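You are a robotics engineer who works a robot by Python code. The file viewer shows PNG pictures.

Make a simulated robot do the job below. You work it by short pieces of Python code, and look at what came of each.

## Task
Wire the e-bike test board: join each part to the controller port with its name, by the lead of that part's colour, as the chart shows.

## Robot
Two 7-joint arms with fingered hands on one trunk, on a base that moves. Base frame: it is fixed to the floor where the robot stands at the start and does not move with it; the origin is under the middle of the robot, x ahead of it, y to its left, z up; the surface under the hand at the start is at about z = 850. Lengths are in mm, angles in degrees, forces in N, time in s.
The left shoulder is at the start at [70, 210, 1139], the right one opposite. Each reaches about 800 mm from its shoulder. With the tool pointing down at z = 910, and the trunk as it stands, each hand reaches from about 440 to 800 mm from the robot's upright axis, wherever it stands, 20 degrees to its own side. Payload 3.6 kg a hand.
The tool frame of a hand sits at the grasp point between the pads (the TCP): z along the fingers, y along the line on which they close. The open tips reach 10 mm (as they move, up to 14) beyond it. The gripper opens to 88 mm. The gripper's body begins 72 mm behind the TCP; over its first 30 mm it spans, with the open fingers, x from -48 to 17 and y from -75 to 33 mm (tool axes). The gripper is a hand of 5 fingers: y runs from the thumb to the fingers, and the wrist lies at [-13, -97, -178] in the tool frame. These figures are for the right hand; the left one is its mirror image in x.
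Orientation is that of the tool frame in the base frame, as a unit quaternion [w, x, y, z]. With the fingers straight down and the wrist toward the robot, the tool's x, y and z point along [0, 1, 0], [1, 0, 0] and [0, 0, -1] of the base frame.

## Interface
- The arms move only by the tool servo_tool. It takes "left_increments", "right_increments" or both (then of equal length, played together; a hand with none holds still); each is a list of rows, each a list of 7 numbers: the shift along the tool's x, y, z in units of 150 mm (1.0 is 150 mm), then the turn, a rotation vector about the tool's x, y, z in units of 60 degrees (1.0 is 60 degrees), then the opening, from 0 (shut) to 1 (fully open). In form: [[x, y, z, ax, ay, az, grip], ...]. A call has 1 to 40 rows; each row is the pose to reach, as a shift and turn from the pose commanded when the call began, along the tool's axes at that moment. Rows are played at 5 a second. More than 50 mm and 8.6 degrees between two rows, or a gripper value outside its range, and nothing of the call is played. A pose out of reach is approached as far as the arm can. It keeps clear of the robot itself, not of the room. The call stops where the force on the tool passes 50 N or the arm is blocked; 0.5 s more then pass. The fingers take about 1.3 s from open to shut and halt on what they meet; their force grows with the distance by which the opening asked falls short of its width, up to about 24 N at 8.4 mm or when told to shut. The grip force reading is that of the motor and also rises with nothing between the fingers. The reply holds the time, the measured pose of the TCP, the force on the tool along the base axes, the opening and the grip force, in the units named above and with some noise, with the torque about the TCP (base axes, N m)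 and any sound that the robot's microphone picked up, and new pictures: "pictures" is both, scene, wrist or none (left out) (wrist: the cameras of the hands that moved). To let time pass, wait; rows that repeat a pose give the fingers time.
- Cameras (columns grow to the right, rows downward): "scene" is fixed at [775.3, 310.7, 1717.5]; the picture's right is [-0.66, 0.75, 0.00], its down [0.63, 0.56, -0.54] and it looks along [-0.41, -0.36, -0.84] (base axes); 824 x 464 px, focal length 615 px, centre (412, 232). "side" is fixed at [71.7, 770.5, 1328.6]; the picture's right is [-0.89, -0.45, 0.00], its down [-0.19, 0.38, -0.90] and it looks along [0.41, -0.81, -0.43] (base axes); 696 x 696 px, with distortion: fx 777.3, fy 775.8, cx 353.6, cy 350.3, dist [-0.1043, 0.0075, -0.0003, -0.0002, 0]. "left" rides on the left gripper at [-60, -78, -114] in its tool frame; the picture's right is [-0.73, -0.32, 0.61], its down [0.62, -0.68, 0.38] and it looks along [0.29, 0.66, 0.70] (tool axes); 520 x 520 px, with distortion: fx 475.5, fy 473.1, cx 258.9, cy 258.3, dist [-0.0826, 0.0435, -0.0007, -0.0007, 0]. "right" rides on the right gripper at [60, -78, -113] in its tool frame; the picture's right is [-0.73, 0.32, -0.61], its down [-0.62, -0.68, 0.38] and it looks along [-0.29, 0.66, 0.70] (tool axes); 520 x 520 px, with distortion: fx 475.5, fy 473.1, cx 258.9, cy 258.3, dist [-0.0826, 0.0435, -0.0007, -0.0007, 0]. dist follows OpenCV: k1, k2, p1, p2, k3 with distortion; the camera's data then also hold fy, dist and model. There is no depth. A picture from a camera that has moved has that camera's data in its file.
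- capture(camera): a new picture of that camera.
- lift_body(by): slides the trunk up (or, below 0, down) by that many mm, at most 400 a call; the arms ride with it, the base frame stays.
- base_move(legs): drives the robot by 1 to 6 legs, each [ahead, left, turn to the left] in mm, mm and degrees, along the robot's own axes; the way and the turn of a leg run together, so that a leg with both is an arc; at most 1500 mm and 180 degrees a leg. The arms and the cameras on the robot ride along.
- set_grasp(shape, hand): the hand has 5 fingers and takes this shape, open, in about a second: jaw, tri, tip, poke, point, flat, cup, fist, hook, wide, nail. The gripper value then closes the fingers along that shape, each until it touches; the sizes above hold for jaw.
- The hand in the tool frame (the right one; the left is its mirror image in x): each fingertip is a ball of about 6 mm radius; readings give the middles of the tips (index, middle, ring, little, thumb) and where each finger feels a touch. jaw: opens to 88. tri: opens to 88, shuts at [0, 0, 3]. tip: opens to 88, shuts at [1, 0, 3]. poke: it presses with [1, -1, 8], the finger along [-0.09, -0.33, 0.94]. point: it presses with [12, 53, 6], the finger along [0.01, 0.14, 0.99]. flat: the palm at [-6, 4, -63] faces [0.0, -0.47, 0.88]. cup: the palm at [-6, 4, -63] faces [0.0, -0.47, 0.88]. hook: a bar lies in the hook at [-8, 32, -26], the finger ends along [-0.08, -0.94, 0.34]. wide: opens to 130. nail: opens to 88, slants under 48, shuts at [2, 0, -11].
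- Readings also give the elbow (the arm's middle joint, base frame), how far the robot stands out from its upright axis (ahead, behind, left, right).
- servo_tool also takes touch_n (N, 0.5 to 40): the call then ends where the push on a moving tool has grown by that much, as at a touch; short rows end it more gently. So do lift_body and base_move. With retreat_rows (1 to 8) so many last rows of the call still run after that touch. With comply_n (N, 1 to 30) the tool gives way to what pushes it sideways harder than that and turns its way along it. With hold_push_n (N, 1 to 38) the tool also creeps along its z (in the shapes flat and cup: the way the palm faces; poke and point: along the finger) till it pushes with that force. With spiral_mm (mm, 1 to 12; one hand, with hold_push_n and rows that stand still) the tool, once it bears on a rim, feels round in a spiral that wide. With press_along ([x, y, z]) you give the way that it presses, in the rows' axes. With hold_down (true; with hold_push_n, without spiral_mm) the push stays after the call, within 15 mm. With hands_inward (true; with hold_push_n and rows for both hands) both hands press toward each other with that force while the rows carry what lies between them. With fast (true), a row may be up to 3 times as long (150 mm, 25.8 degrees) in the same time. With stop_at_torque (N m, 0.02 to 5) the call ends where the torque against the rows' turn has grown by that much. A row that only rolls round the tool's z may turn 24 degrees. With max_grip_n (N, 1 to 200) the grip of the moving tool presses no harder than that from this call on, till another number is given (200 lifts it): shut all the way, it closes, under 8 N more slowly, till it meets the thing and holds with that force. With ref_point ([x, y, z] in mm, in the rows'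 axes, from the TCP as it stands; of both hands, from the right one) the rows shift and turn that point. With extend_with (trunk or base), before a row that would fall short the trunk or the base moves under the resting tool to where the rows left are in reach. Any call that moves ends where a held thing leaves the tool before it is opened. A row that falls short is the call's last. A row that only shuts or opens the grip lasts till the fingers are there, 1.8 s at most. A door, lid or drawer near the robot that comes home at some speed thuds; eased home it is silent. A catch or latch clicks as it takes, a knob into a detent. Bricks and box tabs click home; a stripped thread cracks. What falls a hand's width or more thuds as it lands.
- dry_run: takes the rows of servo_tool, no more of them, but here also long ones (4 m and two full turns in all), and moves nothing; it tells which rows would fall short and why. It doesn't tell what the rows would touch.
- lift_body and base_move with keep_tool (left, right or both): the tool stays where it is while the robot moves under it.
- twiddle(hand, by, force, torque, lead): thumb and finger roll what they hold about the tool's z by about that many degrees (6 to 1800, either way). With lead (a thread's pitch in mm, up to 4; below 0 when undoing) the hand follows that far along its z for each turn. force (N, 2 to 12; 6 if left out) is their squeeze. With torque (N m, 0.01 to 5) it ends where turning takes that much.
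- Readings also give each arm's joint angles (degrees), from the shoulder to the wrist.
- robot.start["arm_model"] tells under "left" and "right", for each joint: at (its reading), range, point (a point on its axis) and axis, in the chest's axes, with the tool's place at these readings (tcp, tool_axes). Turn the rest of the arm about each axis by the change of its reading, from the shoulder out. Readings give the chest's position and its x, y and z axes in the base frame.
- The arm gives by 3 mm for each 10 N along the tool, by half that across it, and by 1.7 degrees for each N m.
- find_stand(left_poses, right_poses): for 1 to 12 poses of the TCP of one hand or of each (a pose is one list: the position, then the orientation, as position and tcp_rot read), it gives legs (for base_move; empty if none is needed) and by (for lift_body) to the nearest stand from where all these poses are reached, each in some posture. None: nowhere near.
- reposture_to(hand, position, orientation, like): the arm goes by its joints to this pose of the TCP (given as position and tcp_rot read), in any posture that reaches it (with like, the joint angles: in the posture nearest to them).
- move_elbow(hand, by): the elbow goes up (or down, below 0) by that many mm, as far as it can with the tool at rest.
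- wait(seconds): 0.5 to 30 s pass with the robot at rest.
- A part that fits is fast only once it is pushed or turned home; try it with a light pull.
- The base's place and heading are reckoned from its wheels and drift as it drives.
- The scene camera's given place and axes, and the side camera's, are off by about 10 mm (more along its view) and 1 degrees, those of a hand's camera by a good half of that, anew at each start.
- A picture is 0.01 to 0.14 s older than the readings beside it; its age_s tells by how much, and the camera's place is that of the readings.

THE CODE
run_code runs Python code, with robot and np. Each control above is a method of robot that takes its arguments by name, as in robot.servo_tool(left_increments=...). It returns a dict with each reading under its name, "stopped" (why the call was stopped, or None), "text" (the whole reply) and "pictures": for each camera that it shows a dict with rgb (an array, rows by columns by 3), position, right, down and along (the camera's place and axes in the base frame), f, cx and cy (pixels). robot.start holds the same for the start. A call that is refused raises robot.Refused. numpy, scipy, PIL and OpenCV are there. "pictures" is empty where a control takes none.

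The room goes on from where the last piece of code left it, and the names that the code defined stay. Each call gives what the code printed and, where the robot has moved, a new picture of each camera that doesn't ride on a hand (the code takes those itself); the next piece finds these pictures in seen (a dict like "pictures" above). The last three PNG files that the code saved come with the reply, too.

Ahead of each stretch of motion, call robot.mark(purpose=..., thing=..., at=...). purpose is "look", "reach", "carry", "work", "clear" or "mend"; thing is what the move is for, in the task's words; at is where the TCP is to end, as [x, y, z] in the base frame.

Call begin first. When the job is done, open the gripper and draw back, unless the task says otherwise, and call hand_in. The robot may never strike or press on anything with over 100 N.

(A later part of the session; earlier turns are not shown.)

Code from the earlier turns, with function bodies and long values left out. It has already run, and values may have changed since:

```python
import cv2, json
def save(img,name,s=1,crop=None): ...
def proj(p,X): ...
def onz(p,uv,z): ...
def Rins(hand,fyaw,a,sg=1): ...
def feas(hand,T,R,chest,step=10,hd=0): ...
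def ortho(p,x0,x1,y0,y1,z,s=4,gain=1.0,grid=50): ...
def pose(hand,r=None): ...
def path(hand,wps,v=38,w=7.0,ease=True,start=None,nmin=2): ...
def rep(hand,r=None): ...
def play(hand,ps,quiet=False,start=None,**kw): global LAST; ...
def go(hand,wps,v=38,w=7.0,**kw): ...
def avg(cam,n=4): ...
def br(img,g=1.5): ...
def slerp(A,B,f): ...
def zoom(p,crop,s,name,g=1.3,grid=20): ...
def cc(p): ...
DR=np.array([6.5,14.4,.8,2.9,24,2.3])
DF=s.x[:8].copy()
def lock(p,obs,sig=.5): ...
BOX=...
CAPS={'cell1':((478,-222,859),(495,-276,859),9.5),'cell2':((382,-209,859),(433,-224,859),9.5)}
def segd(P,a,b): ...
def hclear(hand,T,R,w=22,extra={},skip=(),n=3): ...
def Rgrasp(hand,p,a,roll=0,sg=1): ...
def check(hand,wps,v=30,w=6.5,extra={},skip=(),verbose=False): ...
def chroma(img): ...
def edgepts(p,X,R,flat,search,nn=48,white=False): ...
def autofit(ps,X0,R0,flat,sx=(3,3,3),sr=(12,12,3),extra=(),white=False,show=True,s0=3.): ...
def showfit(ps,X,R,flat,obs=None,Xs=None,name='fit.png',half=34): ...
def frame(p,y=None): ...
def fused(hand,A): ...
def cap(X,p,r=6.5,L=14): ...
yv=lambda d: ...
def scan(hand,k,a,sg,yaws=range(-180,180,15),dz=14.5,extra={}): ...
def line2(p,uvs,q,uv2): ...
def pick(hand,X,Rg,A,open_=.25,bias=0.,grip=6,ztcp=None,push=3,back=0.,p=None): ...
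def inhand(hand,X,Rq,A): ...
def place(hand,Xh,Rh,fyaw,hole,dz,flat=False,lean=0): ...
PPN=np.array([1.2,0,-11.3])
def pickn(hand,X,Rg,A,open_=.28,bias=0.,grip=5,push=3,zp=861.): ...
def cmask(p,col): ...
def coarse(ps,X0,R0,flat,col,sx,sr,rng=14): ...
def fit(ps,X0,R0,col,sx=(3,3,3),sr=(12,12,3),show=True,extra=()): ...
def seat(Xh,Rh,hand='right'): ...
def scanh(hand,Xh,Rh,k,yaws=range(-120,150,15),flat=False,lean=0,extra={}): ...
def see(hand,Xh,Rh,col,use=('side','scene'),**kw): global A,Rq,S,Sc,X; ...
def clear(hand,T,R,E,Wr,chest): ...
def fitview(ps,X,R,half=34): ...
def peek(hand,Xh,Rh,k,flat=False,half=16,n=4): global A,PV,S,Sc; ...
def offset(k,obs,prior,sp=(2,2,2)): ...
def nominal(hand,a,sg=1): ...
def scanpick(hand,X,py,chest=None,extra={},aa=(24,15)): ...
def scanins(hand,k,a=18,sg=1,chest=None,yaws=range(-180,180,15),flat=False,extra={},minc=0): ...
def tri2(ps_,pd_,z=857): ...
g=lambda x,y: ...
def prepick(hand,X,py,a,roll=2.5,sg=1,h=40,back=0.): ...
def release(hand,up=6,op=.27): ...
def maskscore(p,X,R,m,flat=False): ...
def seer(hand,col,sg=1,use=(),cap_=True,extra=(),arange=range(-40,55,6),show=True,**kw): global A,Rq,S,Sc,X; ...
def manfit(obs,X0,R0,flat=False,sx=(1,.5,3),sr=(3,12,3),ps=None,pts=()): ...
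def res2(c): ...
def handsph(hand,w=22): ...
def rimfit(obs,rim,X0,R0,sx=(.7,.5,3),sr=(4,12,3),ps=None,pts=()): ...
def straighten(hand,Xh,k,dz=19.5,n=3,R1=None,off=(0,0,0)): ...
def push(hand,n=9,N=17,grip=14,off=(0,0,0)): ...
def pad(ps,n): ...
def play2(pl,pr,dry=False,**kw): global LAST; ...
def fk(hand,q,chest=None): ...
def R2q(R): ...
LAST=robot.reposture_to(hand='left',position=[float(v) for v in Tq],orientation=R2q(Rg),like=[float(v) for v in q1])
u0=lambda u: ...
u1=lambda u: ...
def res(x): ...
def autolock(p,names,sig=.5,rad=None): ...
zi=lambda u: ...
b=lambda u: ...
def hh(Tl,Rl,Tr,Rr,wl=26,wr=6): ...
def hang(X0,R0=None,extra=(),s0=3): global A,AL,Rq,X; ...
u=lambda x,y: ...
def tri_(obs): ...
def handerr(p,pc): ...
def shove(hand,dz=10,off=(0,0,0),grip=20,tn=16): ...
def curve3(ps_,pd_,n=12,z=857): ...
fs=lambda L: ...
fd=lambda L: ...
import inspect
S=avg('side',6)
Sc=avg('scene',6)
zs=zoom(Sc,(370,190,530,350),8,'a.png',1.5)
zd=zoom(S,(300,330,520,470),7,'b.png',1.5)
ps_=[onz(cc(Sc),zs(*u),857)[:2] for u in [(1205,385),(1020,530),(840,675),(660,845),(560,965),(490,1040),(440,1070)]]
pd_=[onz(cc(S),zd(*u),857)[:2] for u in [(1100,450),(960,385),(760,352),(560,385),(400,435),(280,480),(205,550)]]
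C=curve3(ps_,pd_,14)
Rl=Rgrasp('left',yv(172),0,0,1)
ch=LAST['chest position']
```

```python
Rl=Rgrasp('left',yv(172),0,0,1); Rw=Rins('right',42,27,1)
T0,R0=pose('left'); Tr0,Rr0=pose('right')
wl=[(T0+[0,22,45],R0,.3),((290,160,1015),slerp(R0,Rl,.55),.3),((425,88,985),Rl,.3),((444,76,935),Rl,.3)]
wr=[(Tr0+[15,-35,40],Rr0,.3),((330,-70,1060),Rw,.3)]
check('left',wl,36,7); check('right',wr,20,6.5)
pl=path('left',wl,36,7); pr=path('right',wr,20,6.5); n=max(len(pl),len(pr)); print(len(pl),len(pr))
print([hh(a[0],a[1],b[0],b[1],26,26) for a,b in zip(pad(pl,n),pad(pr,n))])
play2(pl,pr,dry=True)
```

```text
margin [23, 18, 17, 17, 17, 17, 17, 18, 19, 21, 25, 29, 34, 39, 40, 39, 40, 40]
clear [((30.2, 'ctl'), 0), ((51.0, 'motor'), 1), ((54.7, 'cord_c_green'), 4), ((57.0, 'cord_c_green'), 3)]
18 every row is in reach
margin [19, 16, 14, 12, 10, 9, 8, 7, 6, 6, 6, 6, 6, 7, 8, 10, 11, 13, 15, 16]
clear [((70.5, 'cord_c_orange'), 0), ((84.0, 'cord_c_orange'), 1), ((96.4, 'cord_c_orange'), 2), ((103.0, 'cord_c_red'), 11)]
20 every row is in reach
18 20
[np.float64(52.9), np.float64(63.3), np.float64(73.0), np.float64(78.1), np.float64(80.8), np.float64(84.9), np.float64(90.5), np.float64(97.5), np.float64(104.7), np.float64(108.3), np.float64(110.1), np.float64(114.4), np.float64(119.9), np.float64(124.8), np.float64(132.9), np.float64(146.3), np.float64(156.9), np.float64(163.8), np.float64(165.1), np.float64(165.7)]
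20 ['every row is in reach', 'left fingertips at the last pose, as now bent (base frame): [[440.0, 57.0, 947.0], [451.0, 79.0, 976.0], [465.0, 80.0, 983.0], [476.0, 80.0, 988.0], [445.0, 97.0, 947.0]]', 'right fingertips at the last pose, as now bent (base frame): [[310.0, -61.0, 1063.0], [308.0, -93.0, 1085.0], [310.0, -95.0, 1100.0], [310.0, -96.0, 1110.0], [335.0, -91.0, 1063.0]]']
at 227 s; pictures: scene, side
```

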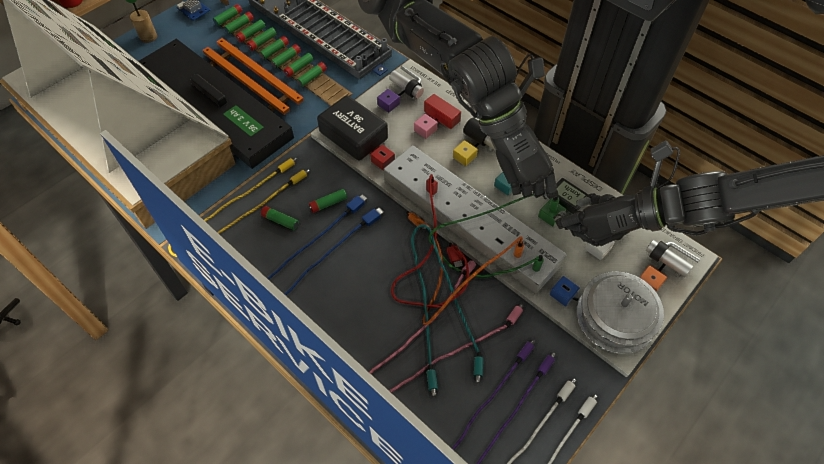

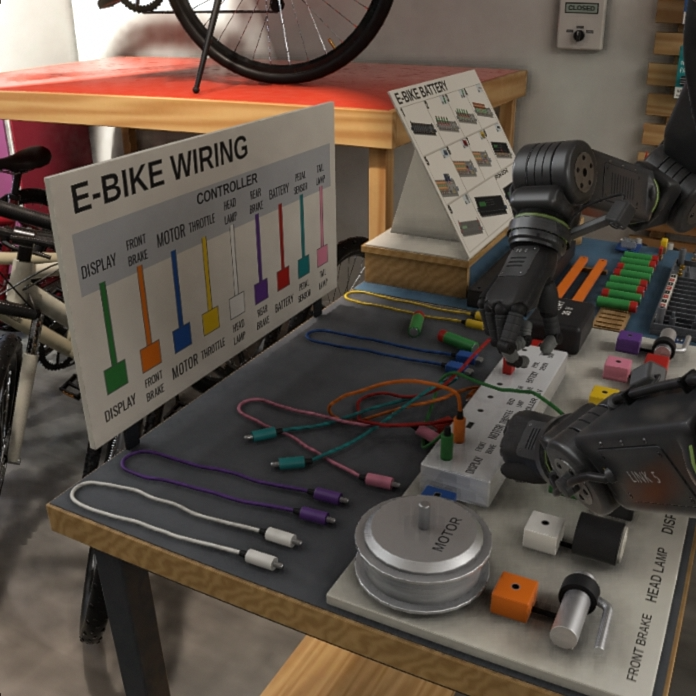

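```python
wr=[(Tr0+[35,-25,35],Rr0,.3),((355,-60,1040),Rw,.3)]
wl=[(T0+[0,22,45],R0,.3),((290,160,1015),slerp(R0,Rl,.55),.3),((425,88,985),Rl,.3),((444,76,930),Rl,.3),((444,76,905),Rl,.3)]
pl=path('left',wl,36,7); pr=path('right',wr,20,7)
print([int(feas('right',p,R,ch,12)[0]) for p,R,g in pr])
robot.mark(purpose='reach',thing='orange lead',at=[444,76,876])
play2(pl,pr)
A=avg('left');S=avg('side',6);Sc=avg('scene',6)
im=br(A['rgb'],1.4).copy()
for P in C: cv2.circle(im,tuple(int(t) for t in proj(cc(A),P[:3])),2,(0,255,255),-1)
save(im,'a.png',2)
zoom(S,(440,380,620,520),6,'b.png',1.5)
```

```text
[20, 19, 18, 17, 15, 14, 13, 12, 12, 11, 12, 12, 13, 14, 16, 18, 20, 22, 23]
t 232.5 left pos [445.1, 76.5, 905.2] F [0.2, 0.0, -0.5] M [0.05, 0.0, 0.04] w 26.4 gf 0.1 q [79.1, 24.2, -134.9, 78.7, -23.4, 23.7, 81.1] chest 1383.2 stopped None
   > left joints allow a turn about the tool's z of: [270.0, -180.0]
   > right joints allow a turn about the tool's z of: [150.0, -110.0]
t 232.5 right pos [354.1, -58.5, 1040.3] F [0.0, -0.2, 0.2] M [-0.01, -0.06, 0.0] w 26.2 gf 0.0 q [28.0, 61.2, -72.5, 121.5, 119.3, -19.1, -153.4] chest 1383.2 stopped None
   > left joints allow a turn about the tool's z of: [270.0, -180.0]
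   > right joints allow a turn about the tool's z of: [150.0, -110.0]
at 232 s; pictures: scene, side, a.png, b.png
```

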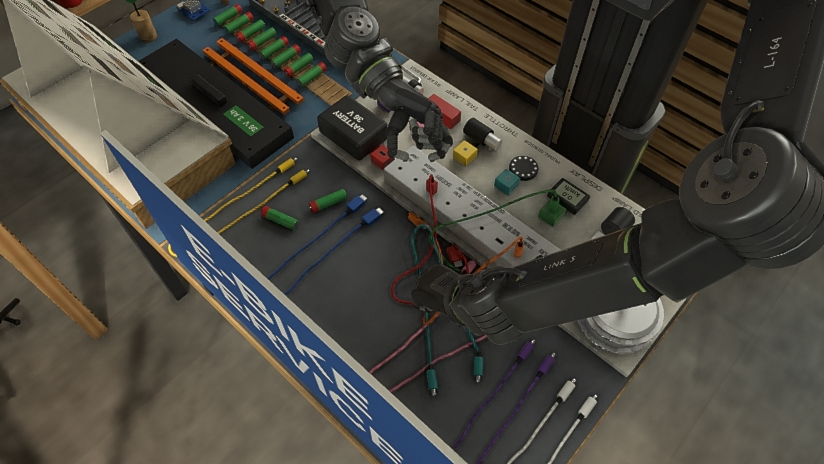

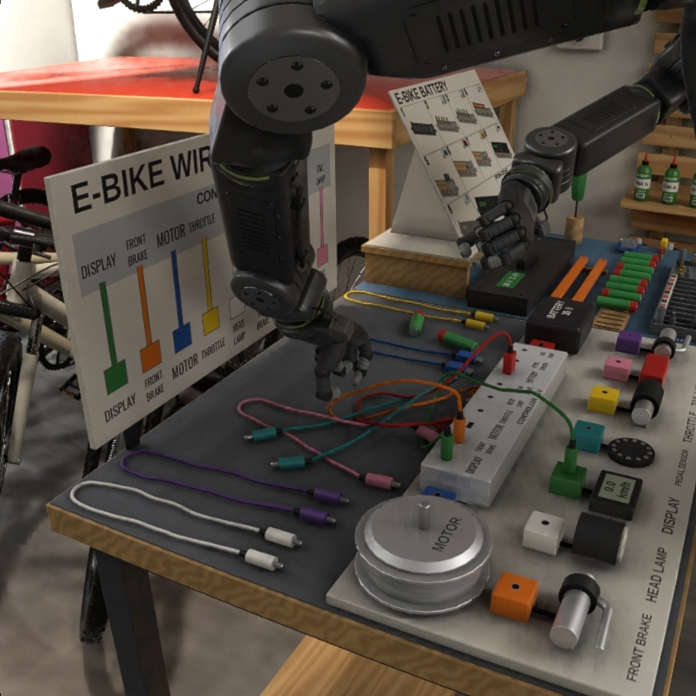

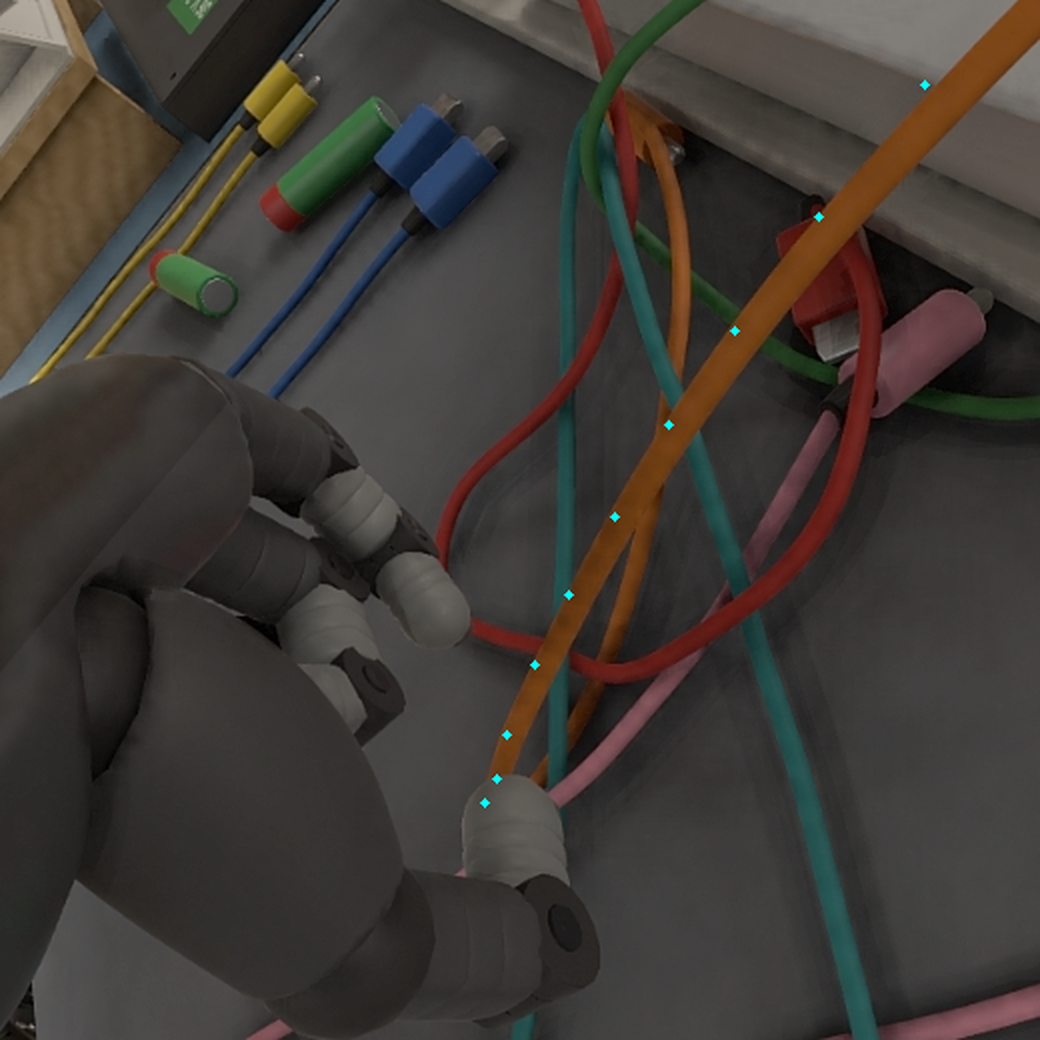

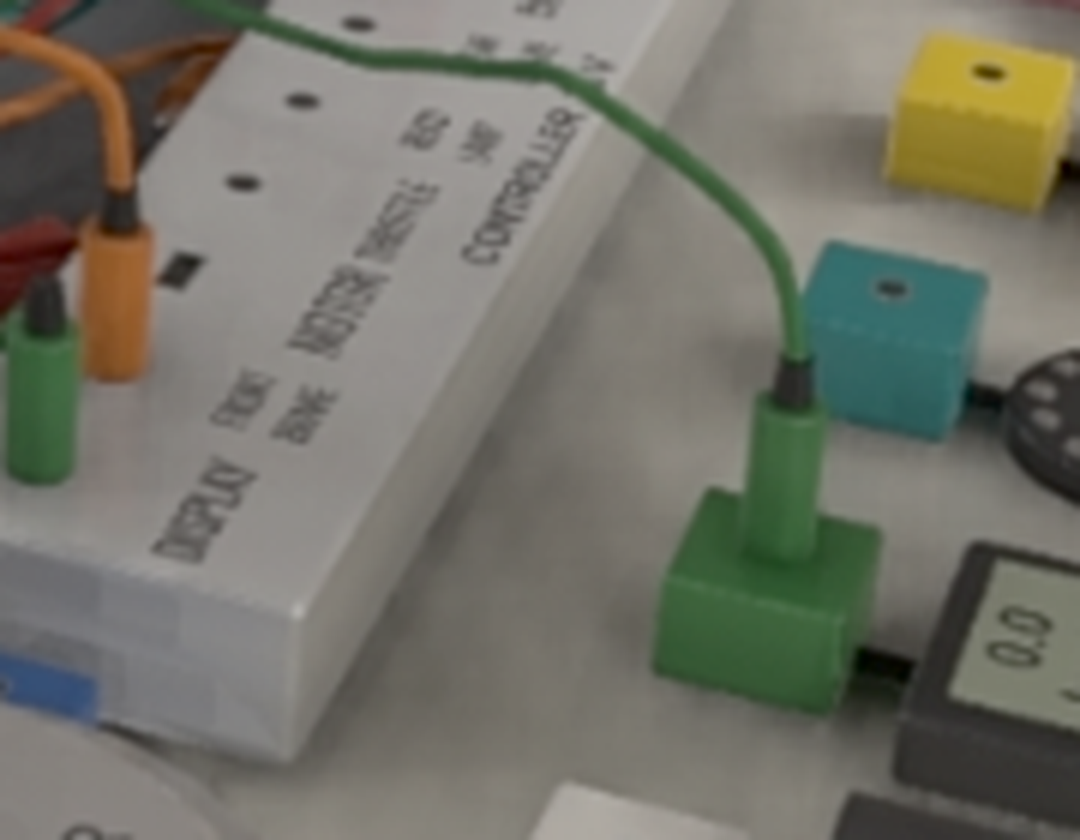

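```python
ps=path('left',[((444,76,876),Rl,.3)],v=14)+[(np.array([444,76,876.]),Rl,0)]
play('left',ps,max_grip_n=7)
print(LAST['left_fingertips'])
robot.mark(purpose='work',thing='orange lead (draw it out of the tangle)',at=[540,25,965])
go('left',[((460,66,900),Rl,0),((540,25,965),Rl,0)],v=18,touch_n=3)
A=avg('left');S=avg('side',6);Sc=avg('scene',6)
save(br(A['rgb'],1.4),'a.png',2)
zoom(S,(240,290,540,500),5,'b.png',1.5)
```

```text
t 235.4 left pos [441.4, 77.1, 875.4] F [-0.3, -0.2, 0.3] M [-0.01, 0.0, 0.02] w 0.0 gf 0.4 q [74.0, 22.8, -133.3, 73.4, -23.4, 24.0, 78.6] chest 1383.2 stopped None
   > left joints allow a turn about the tool's z of: [260.0, -190.0]
[[-3.9, 2.3, -8.8], [7.1, -3.3, -39.1], [20.8, -6.2, -47.4], [29.9, -6.6, -51.8], [-0.6, -6.0, -9.7]]
t 240.7 left pos [514.4, 37.4, 946.7] F [-1.8, 0.5, -0.5] M [0.02, 0.01, -0.02] w 0.0 gf 7.0 q [81.4, 15.1, -131.8, 63.5, -21.0, 35.2, 84.8] chest 1383.2 stopped stopped in row 8 (left hand): the force on the tool changed by as much as was asked; the commanded pose now lies on the row's line, as far along as the tool got
   > left joints allow a turn about the tool's z of: [40.0, -190.0]
   > stopped in row 8 (left hand): the force on the tool changed by as much as was asked; the commanded pose now lies on the row's line, as far along as the tool got
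at 241 s; pictures: scene, side, a.png, b.png
```

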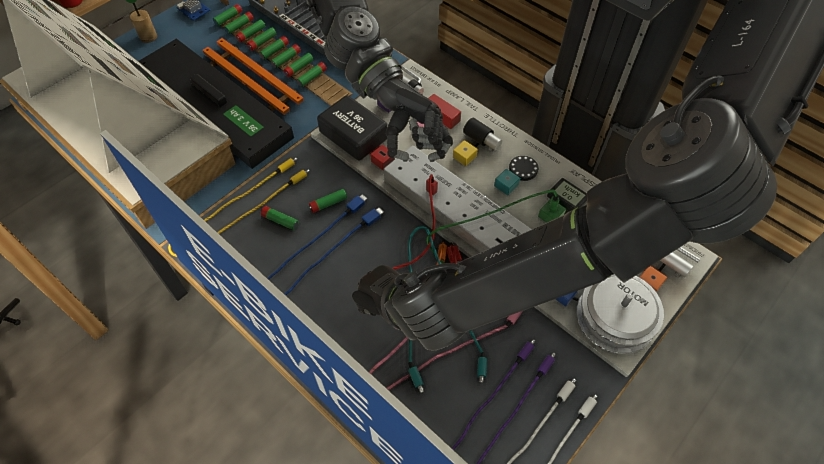

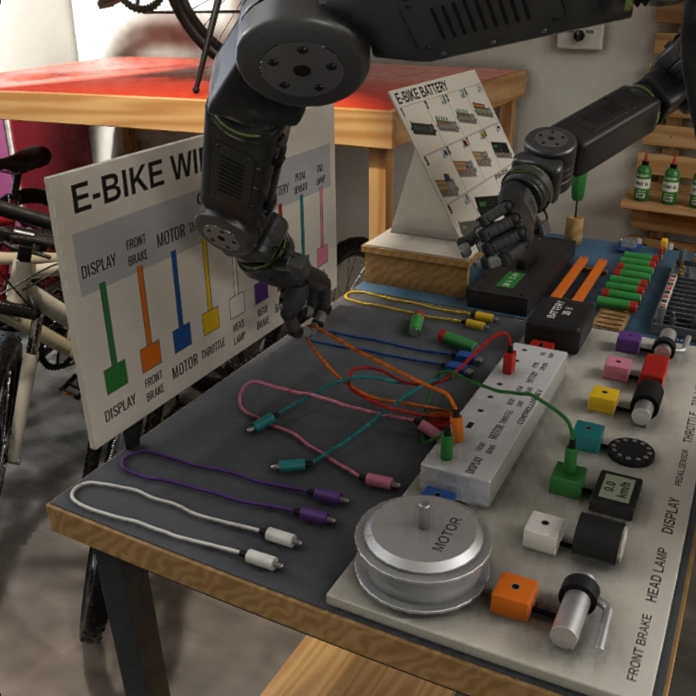

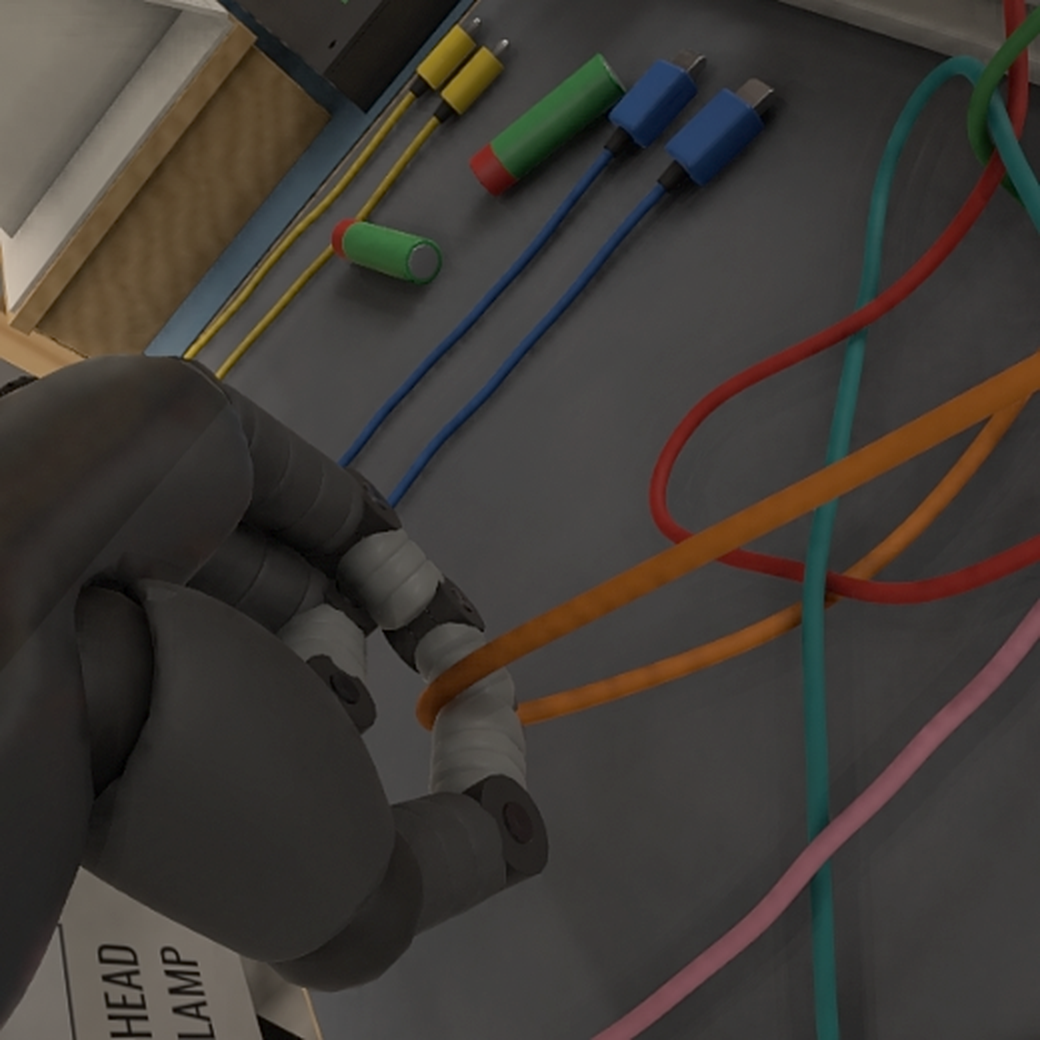

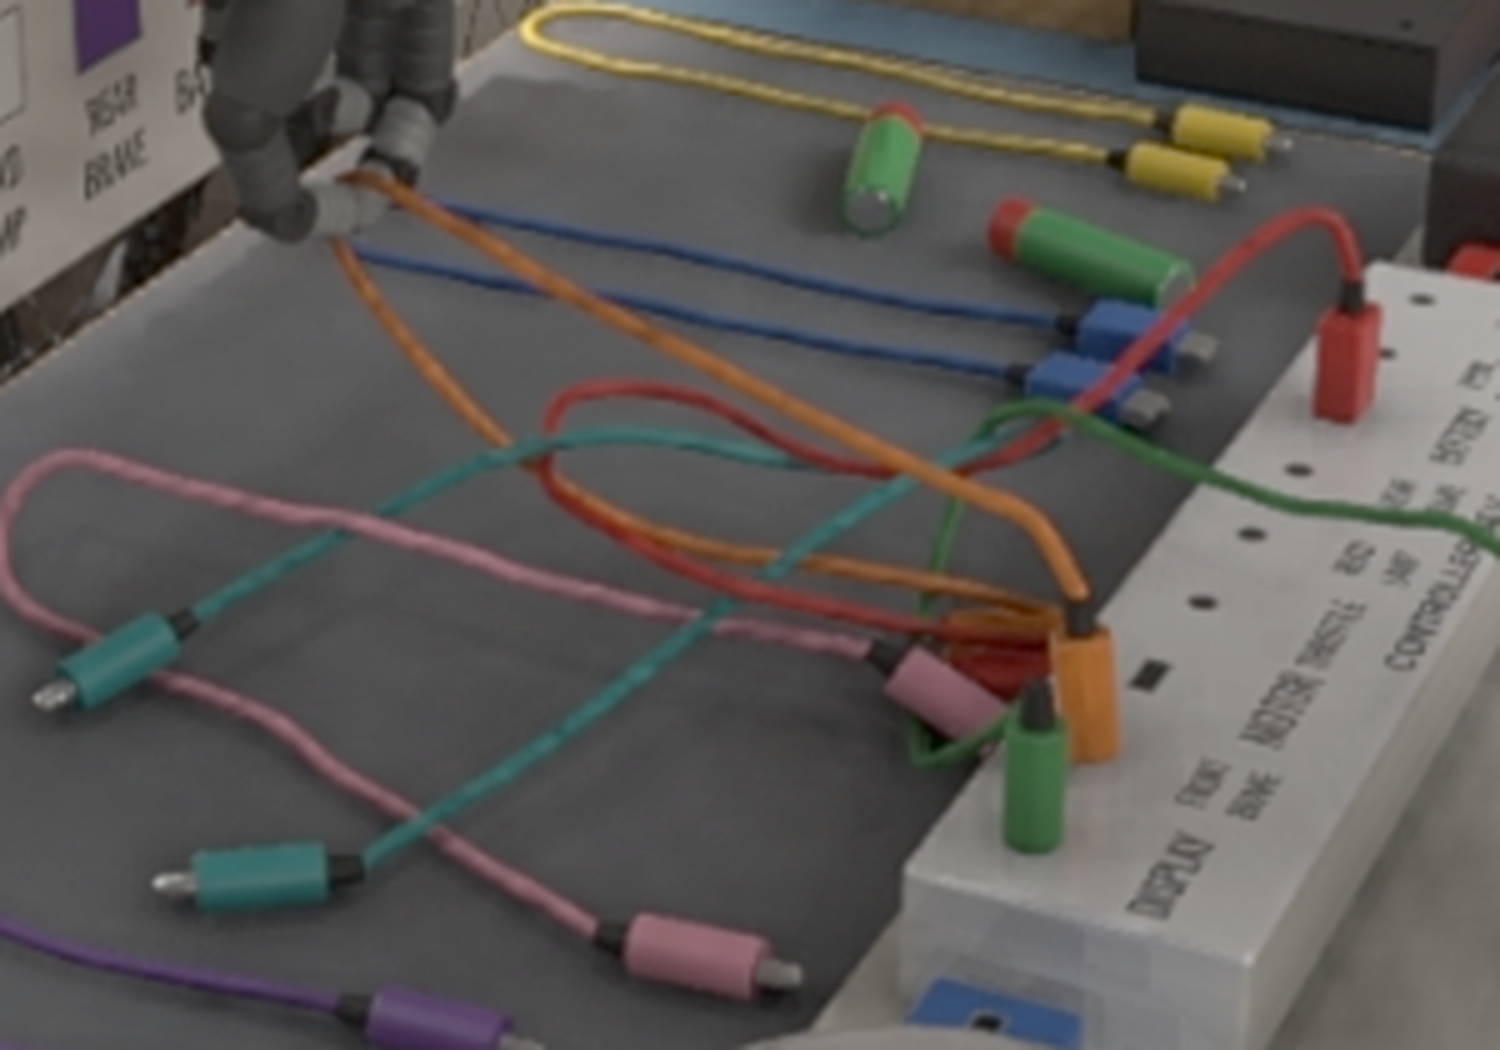

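```python
robot.mark(purpose='work',thing='orange lead (draw it out of the tangle)',at=[445,40,1085])
go('left',[((508,30,985),Rl,0),((485,28,1035),Rl,0),((445,40,1085),Rl,0)],v=16)
A=avg('left');S=avg('side',6);Sc=avg('scene',6)
save(br(A['rgb'],1.4),'a.png',2)
zoom(S,(220,200,560,500),4.5,'b.png',1.5)
```

```text
t 244.3 left pos [445.6, 40.0, 1083.6] F [-2.2, 0.6, -0.4] M [-0.02, -0.04, 0.0] w 0.0 gf 7.4 q [107.9, 25.2, -138.1, 101.4, -26.9, 25.0, 103.5] chest 1386.0 stopped None
   > left joints allow a turn about the tool's z of: [100.0, -20.0]
at 245 s; pictures: scene, side, a.png, b.png
```

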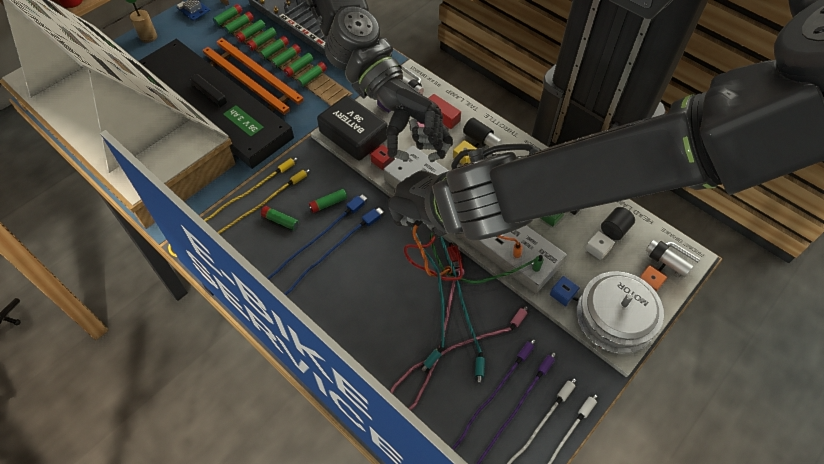

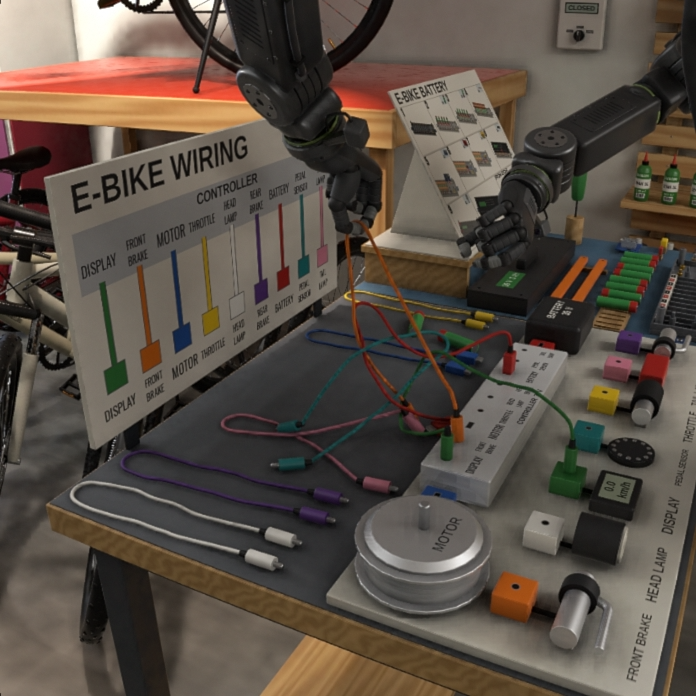

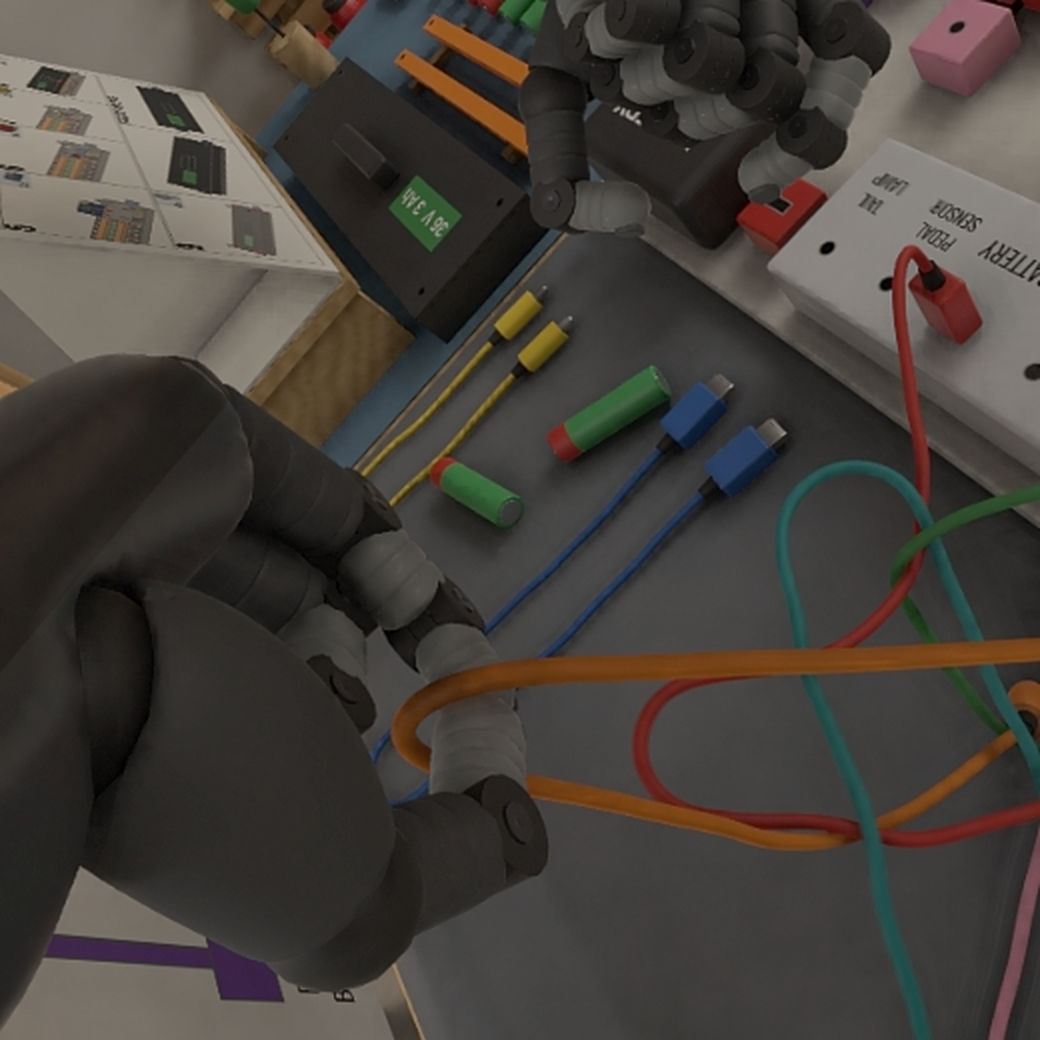

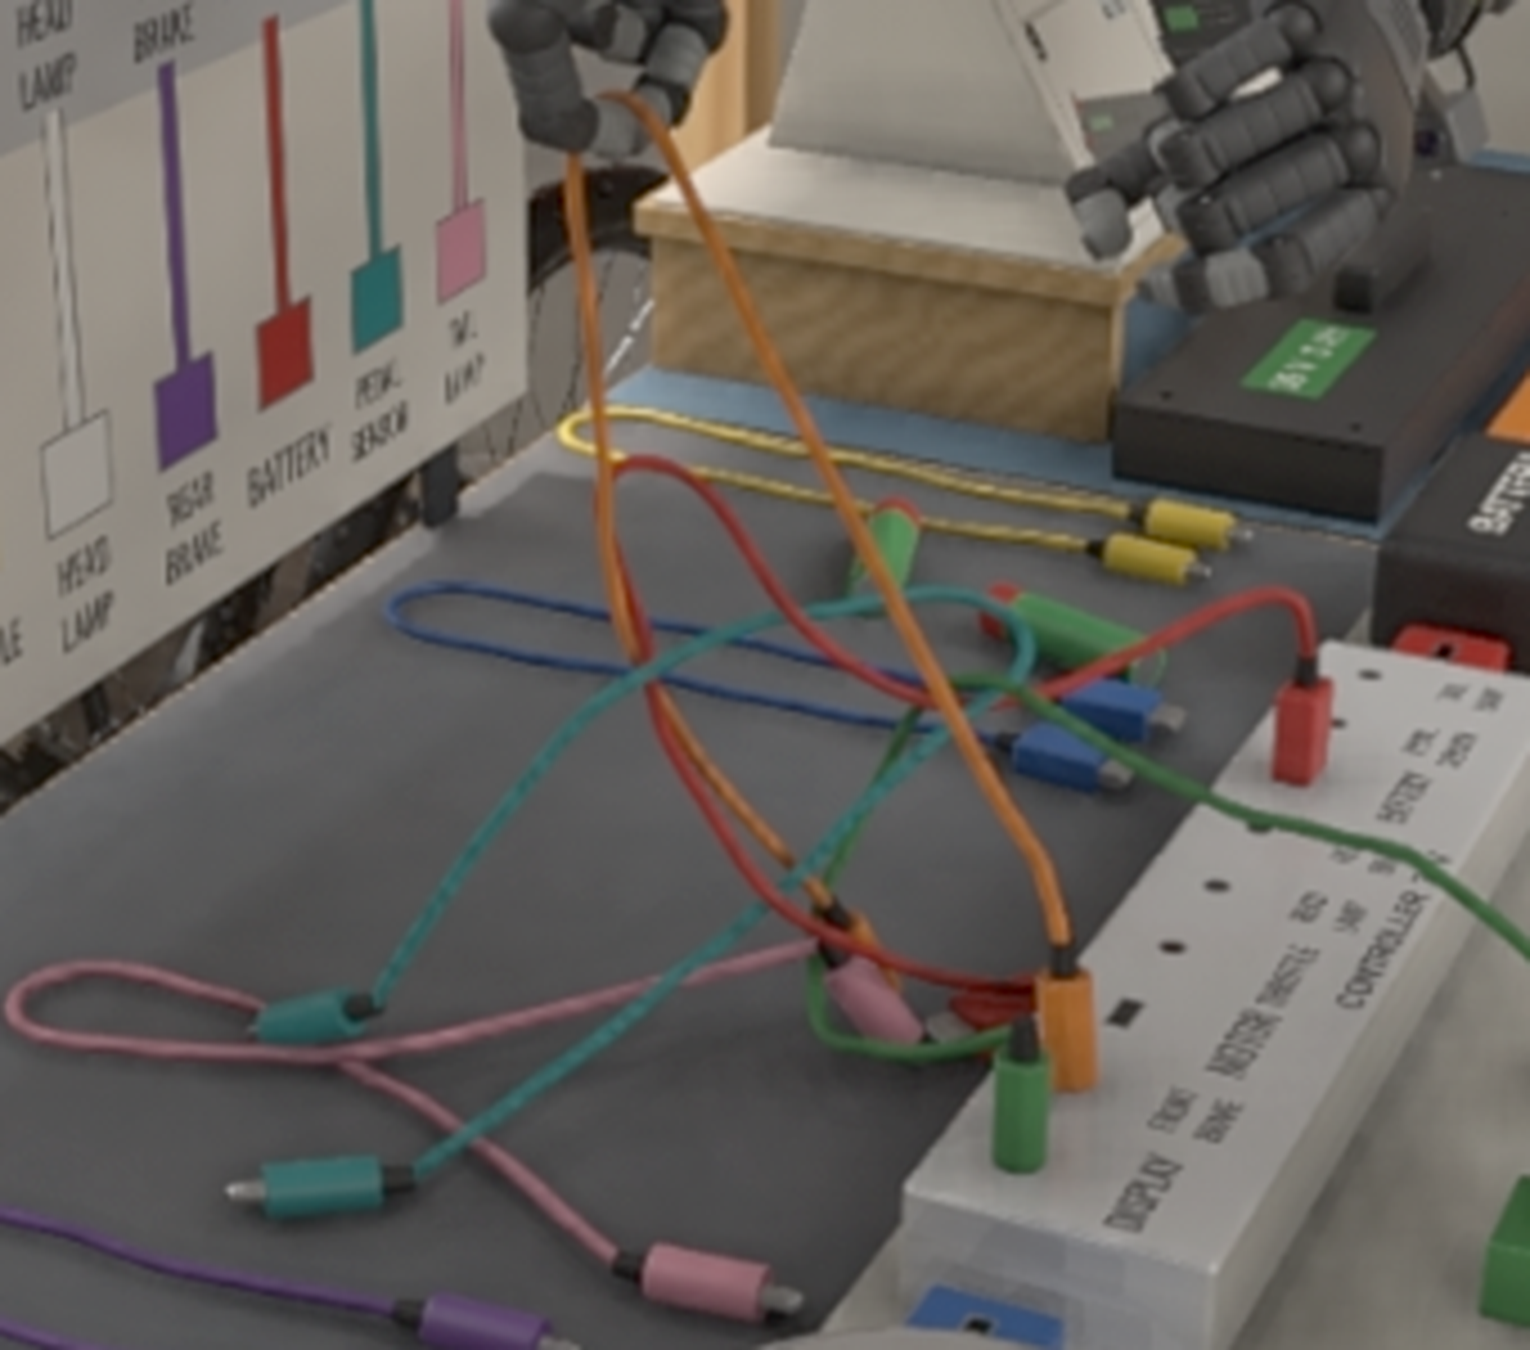

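```python
for j in robot.start['arm_model']['left']['joints'] if 'joints' in robot.start['arm_model']['left'] else []: print(j['range'],end=' ')
print(robot.start['arm_model']['left'].keys())
check('left',[((475,30,1100),Rl,0),((505,25,1125),Rl,0)],16)
for rl in(0,15,30,-15):
    R=Rgrasp('left',yv(172),0,rl,1); print(rl,R[:,2],[int(feas('left',np.array(P,float),R,ch,12)[0]) for P in[(505,25,1125),(450,120,1170),(380,220,1150),(300,280,1100)]])
```

```text
dict_keys(['at', 'range', 'point', 'axis', 'slides', 'tcp', 'tool_axes'])
margin [37, 36, 35, 34, 32, 31, 30]
clear [((95.3, 'chart'), 6), ((98.2, 'chart'), 5), ((102.5, 'chart'), 4), ((109.2, 'chart'), 3)]
7 every row is in reach
0 [ 0.  0. -1.] [30, 26, 24, 17]
15 [-0.04 -0.26 -0.97] [34, 30, 23, 26]
30 [-0.07 -0.5  -0.87] [32, 27, 18, 19]
-15 [ 0.04  0.26 -0.97] [28, 26, 18, 10]
at 245 s; pictures: scene, side
```

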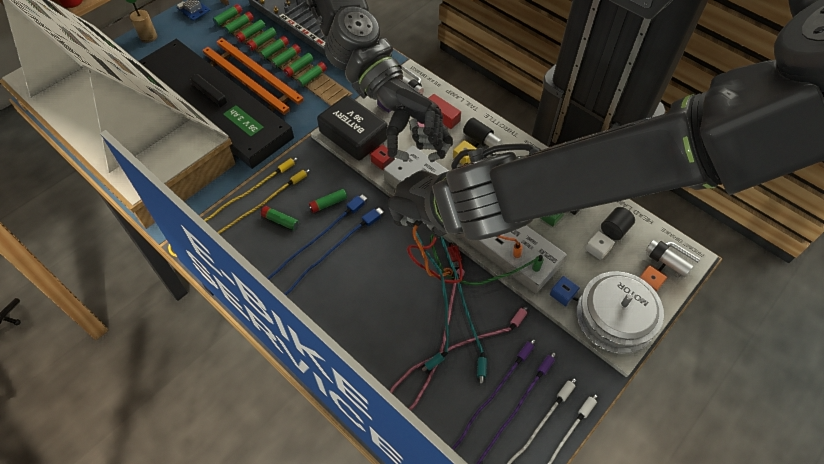

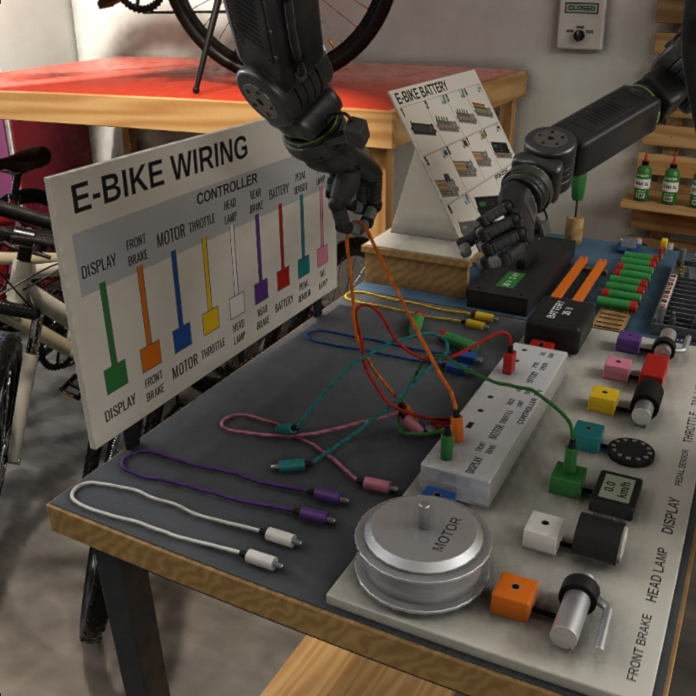

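```python
Rl2=Rgrasp('left',yv(172),0,12,1)
robot.mark(purpose='work',thing='orange lead (draw it out of the tangle)',at=[510,25,1120])
go('left',[((480,30,1095),slerp(Rl,Rl2,.5),0),((510,25,1120),Rl2,0)],v=16,touch_n=3.5)
A=avg('left');S=avg('side',6);Sc=avg('scene',6)
save(br(A['rgb'],1.4),'a.png',2)
zoom(S,(200,170,560,500),4.2,'b.png',1.5)
```

```text
t 247.0 left pos [458.3, 36.7, 1089.5] F [-2.8, 0.3, -3.1] M [-0.05, -0.06, -0.01] w 0.0 gf 6.8 q [105.2, 26.7, -134.8, 97.9, -25.8, 28.0, 100.5] chest 1386.1 stopped stopped in row 3 (left hand): the force on the tool changed by as much as was asked; the commanded pose now lies on the row's line, as far along as the tool got
   > left joints allow a turn about the tool's z of: [90.0, -20.0]
   > stopped in row 3 (left hand): the force on the tool changed by as much as was asked; the commanded pose now lies on the row's line, as far along as the tool got
at 248 s; pictures: scene, side, a.png, b.png
```

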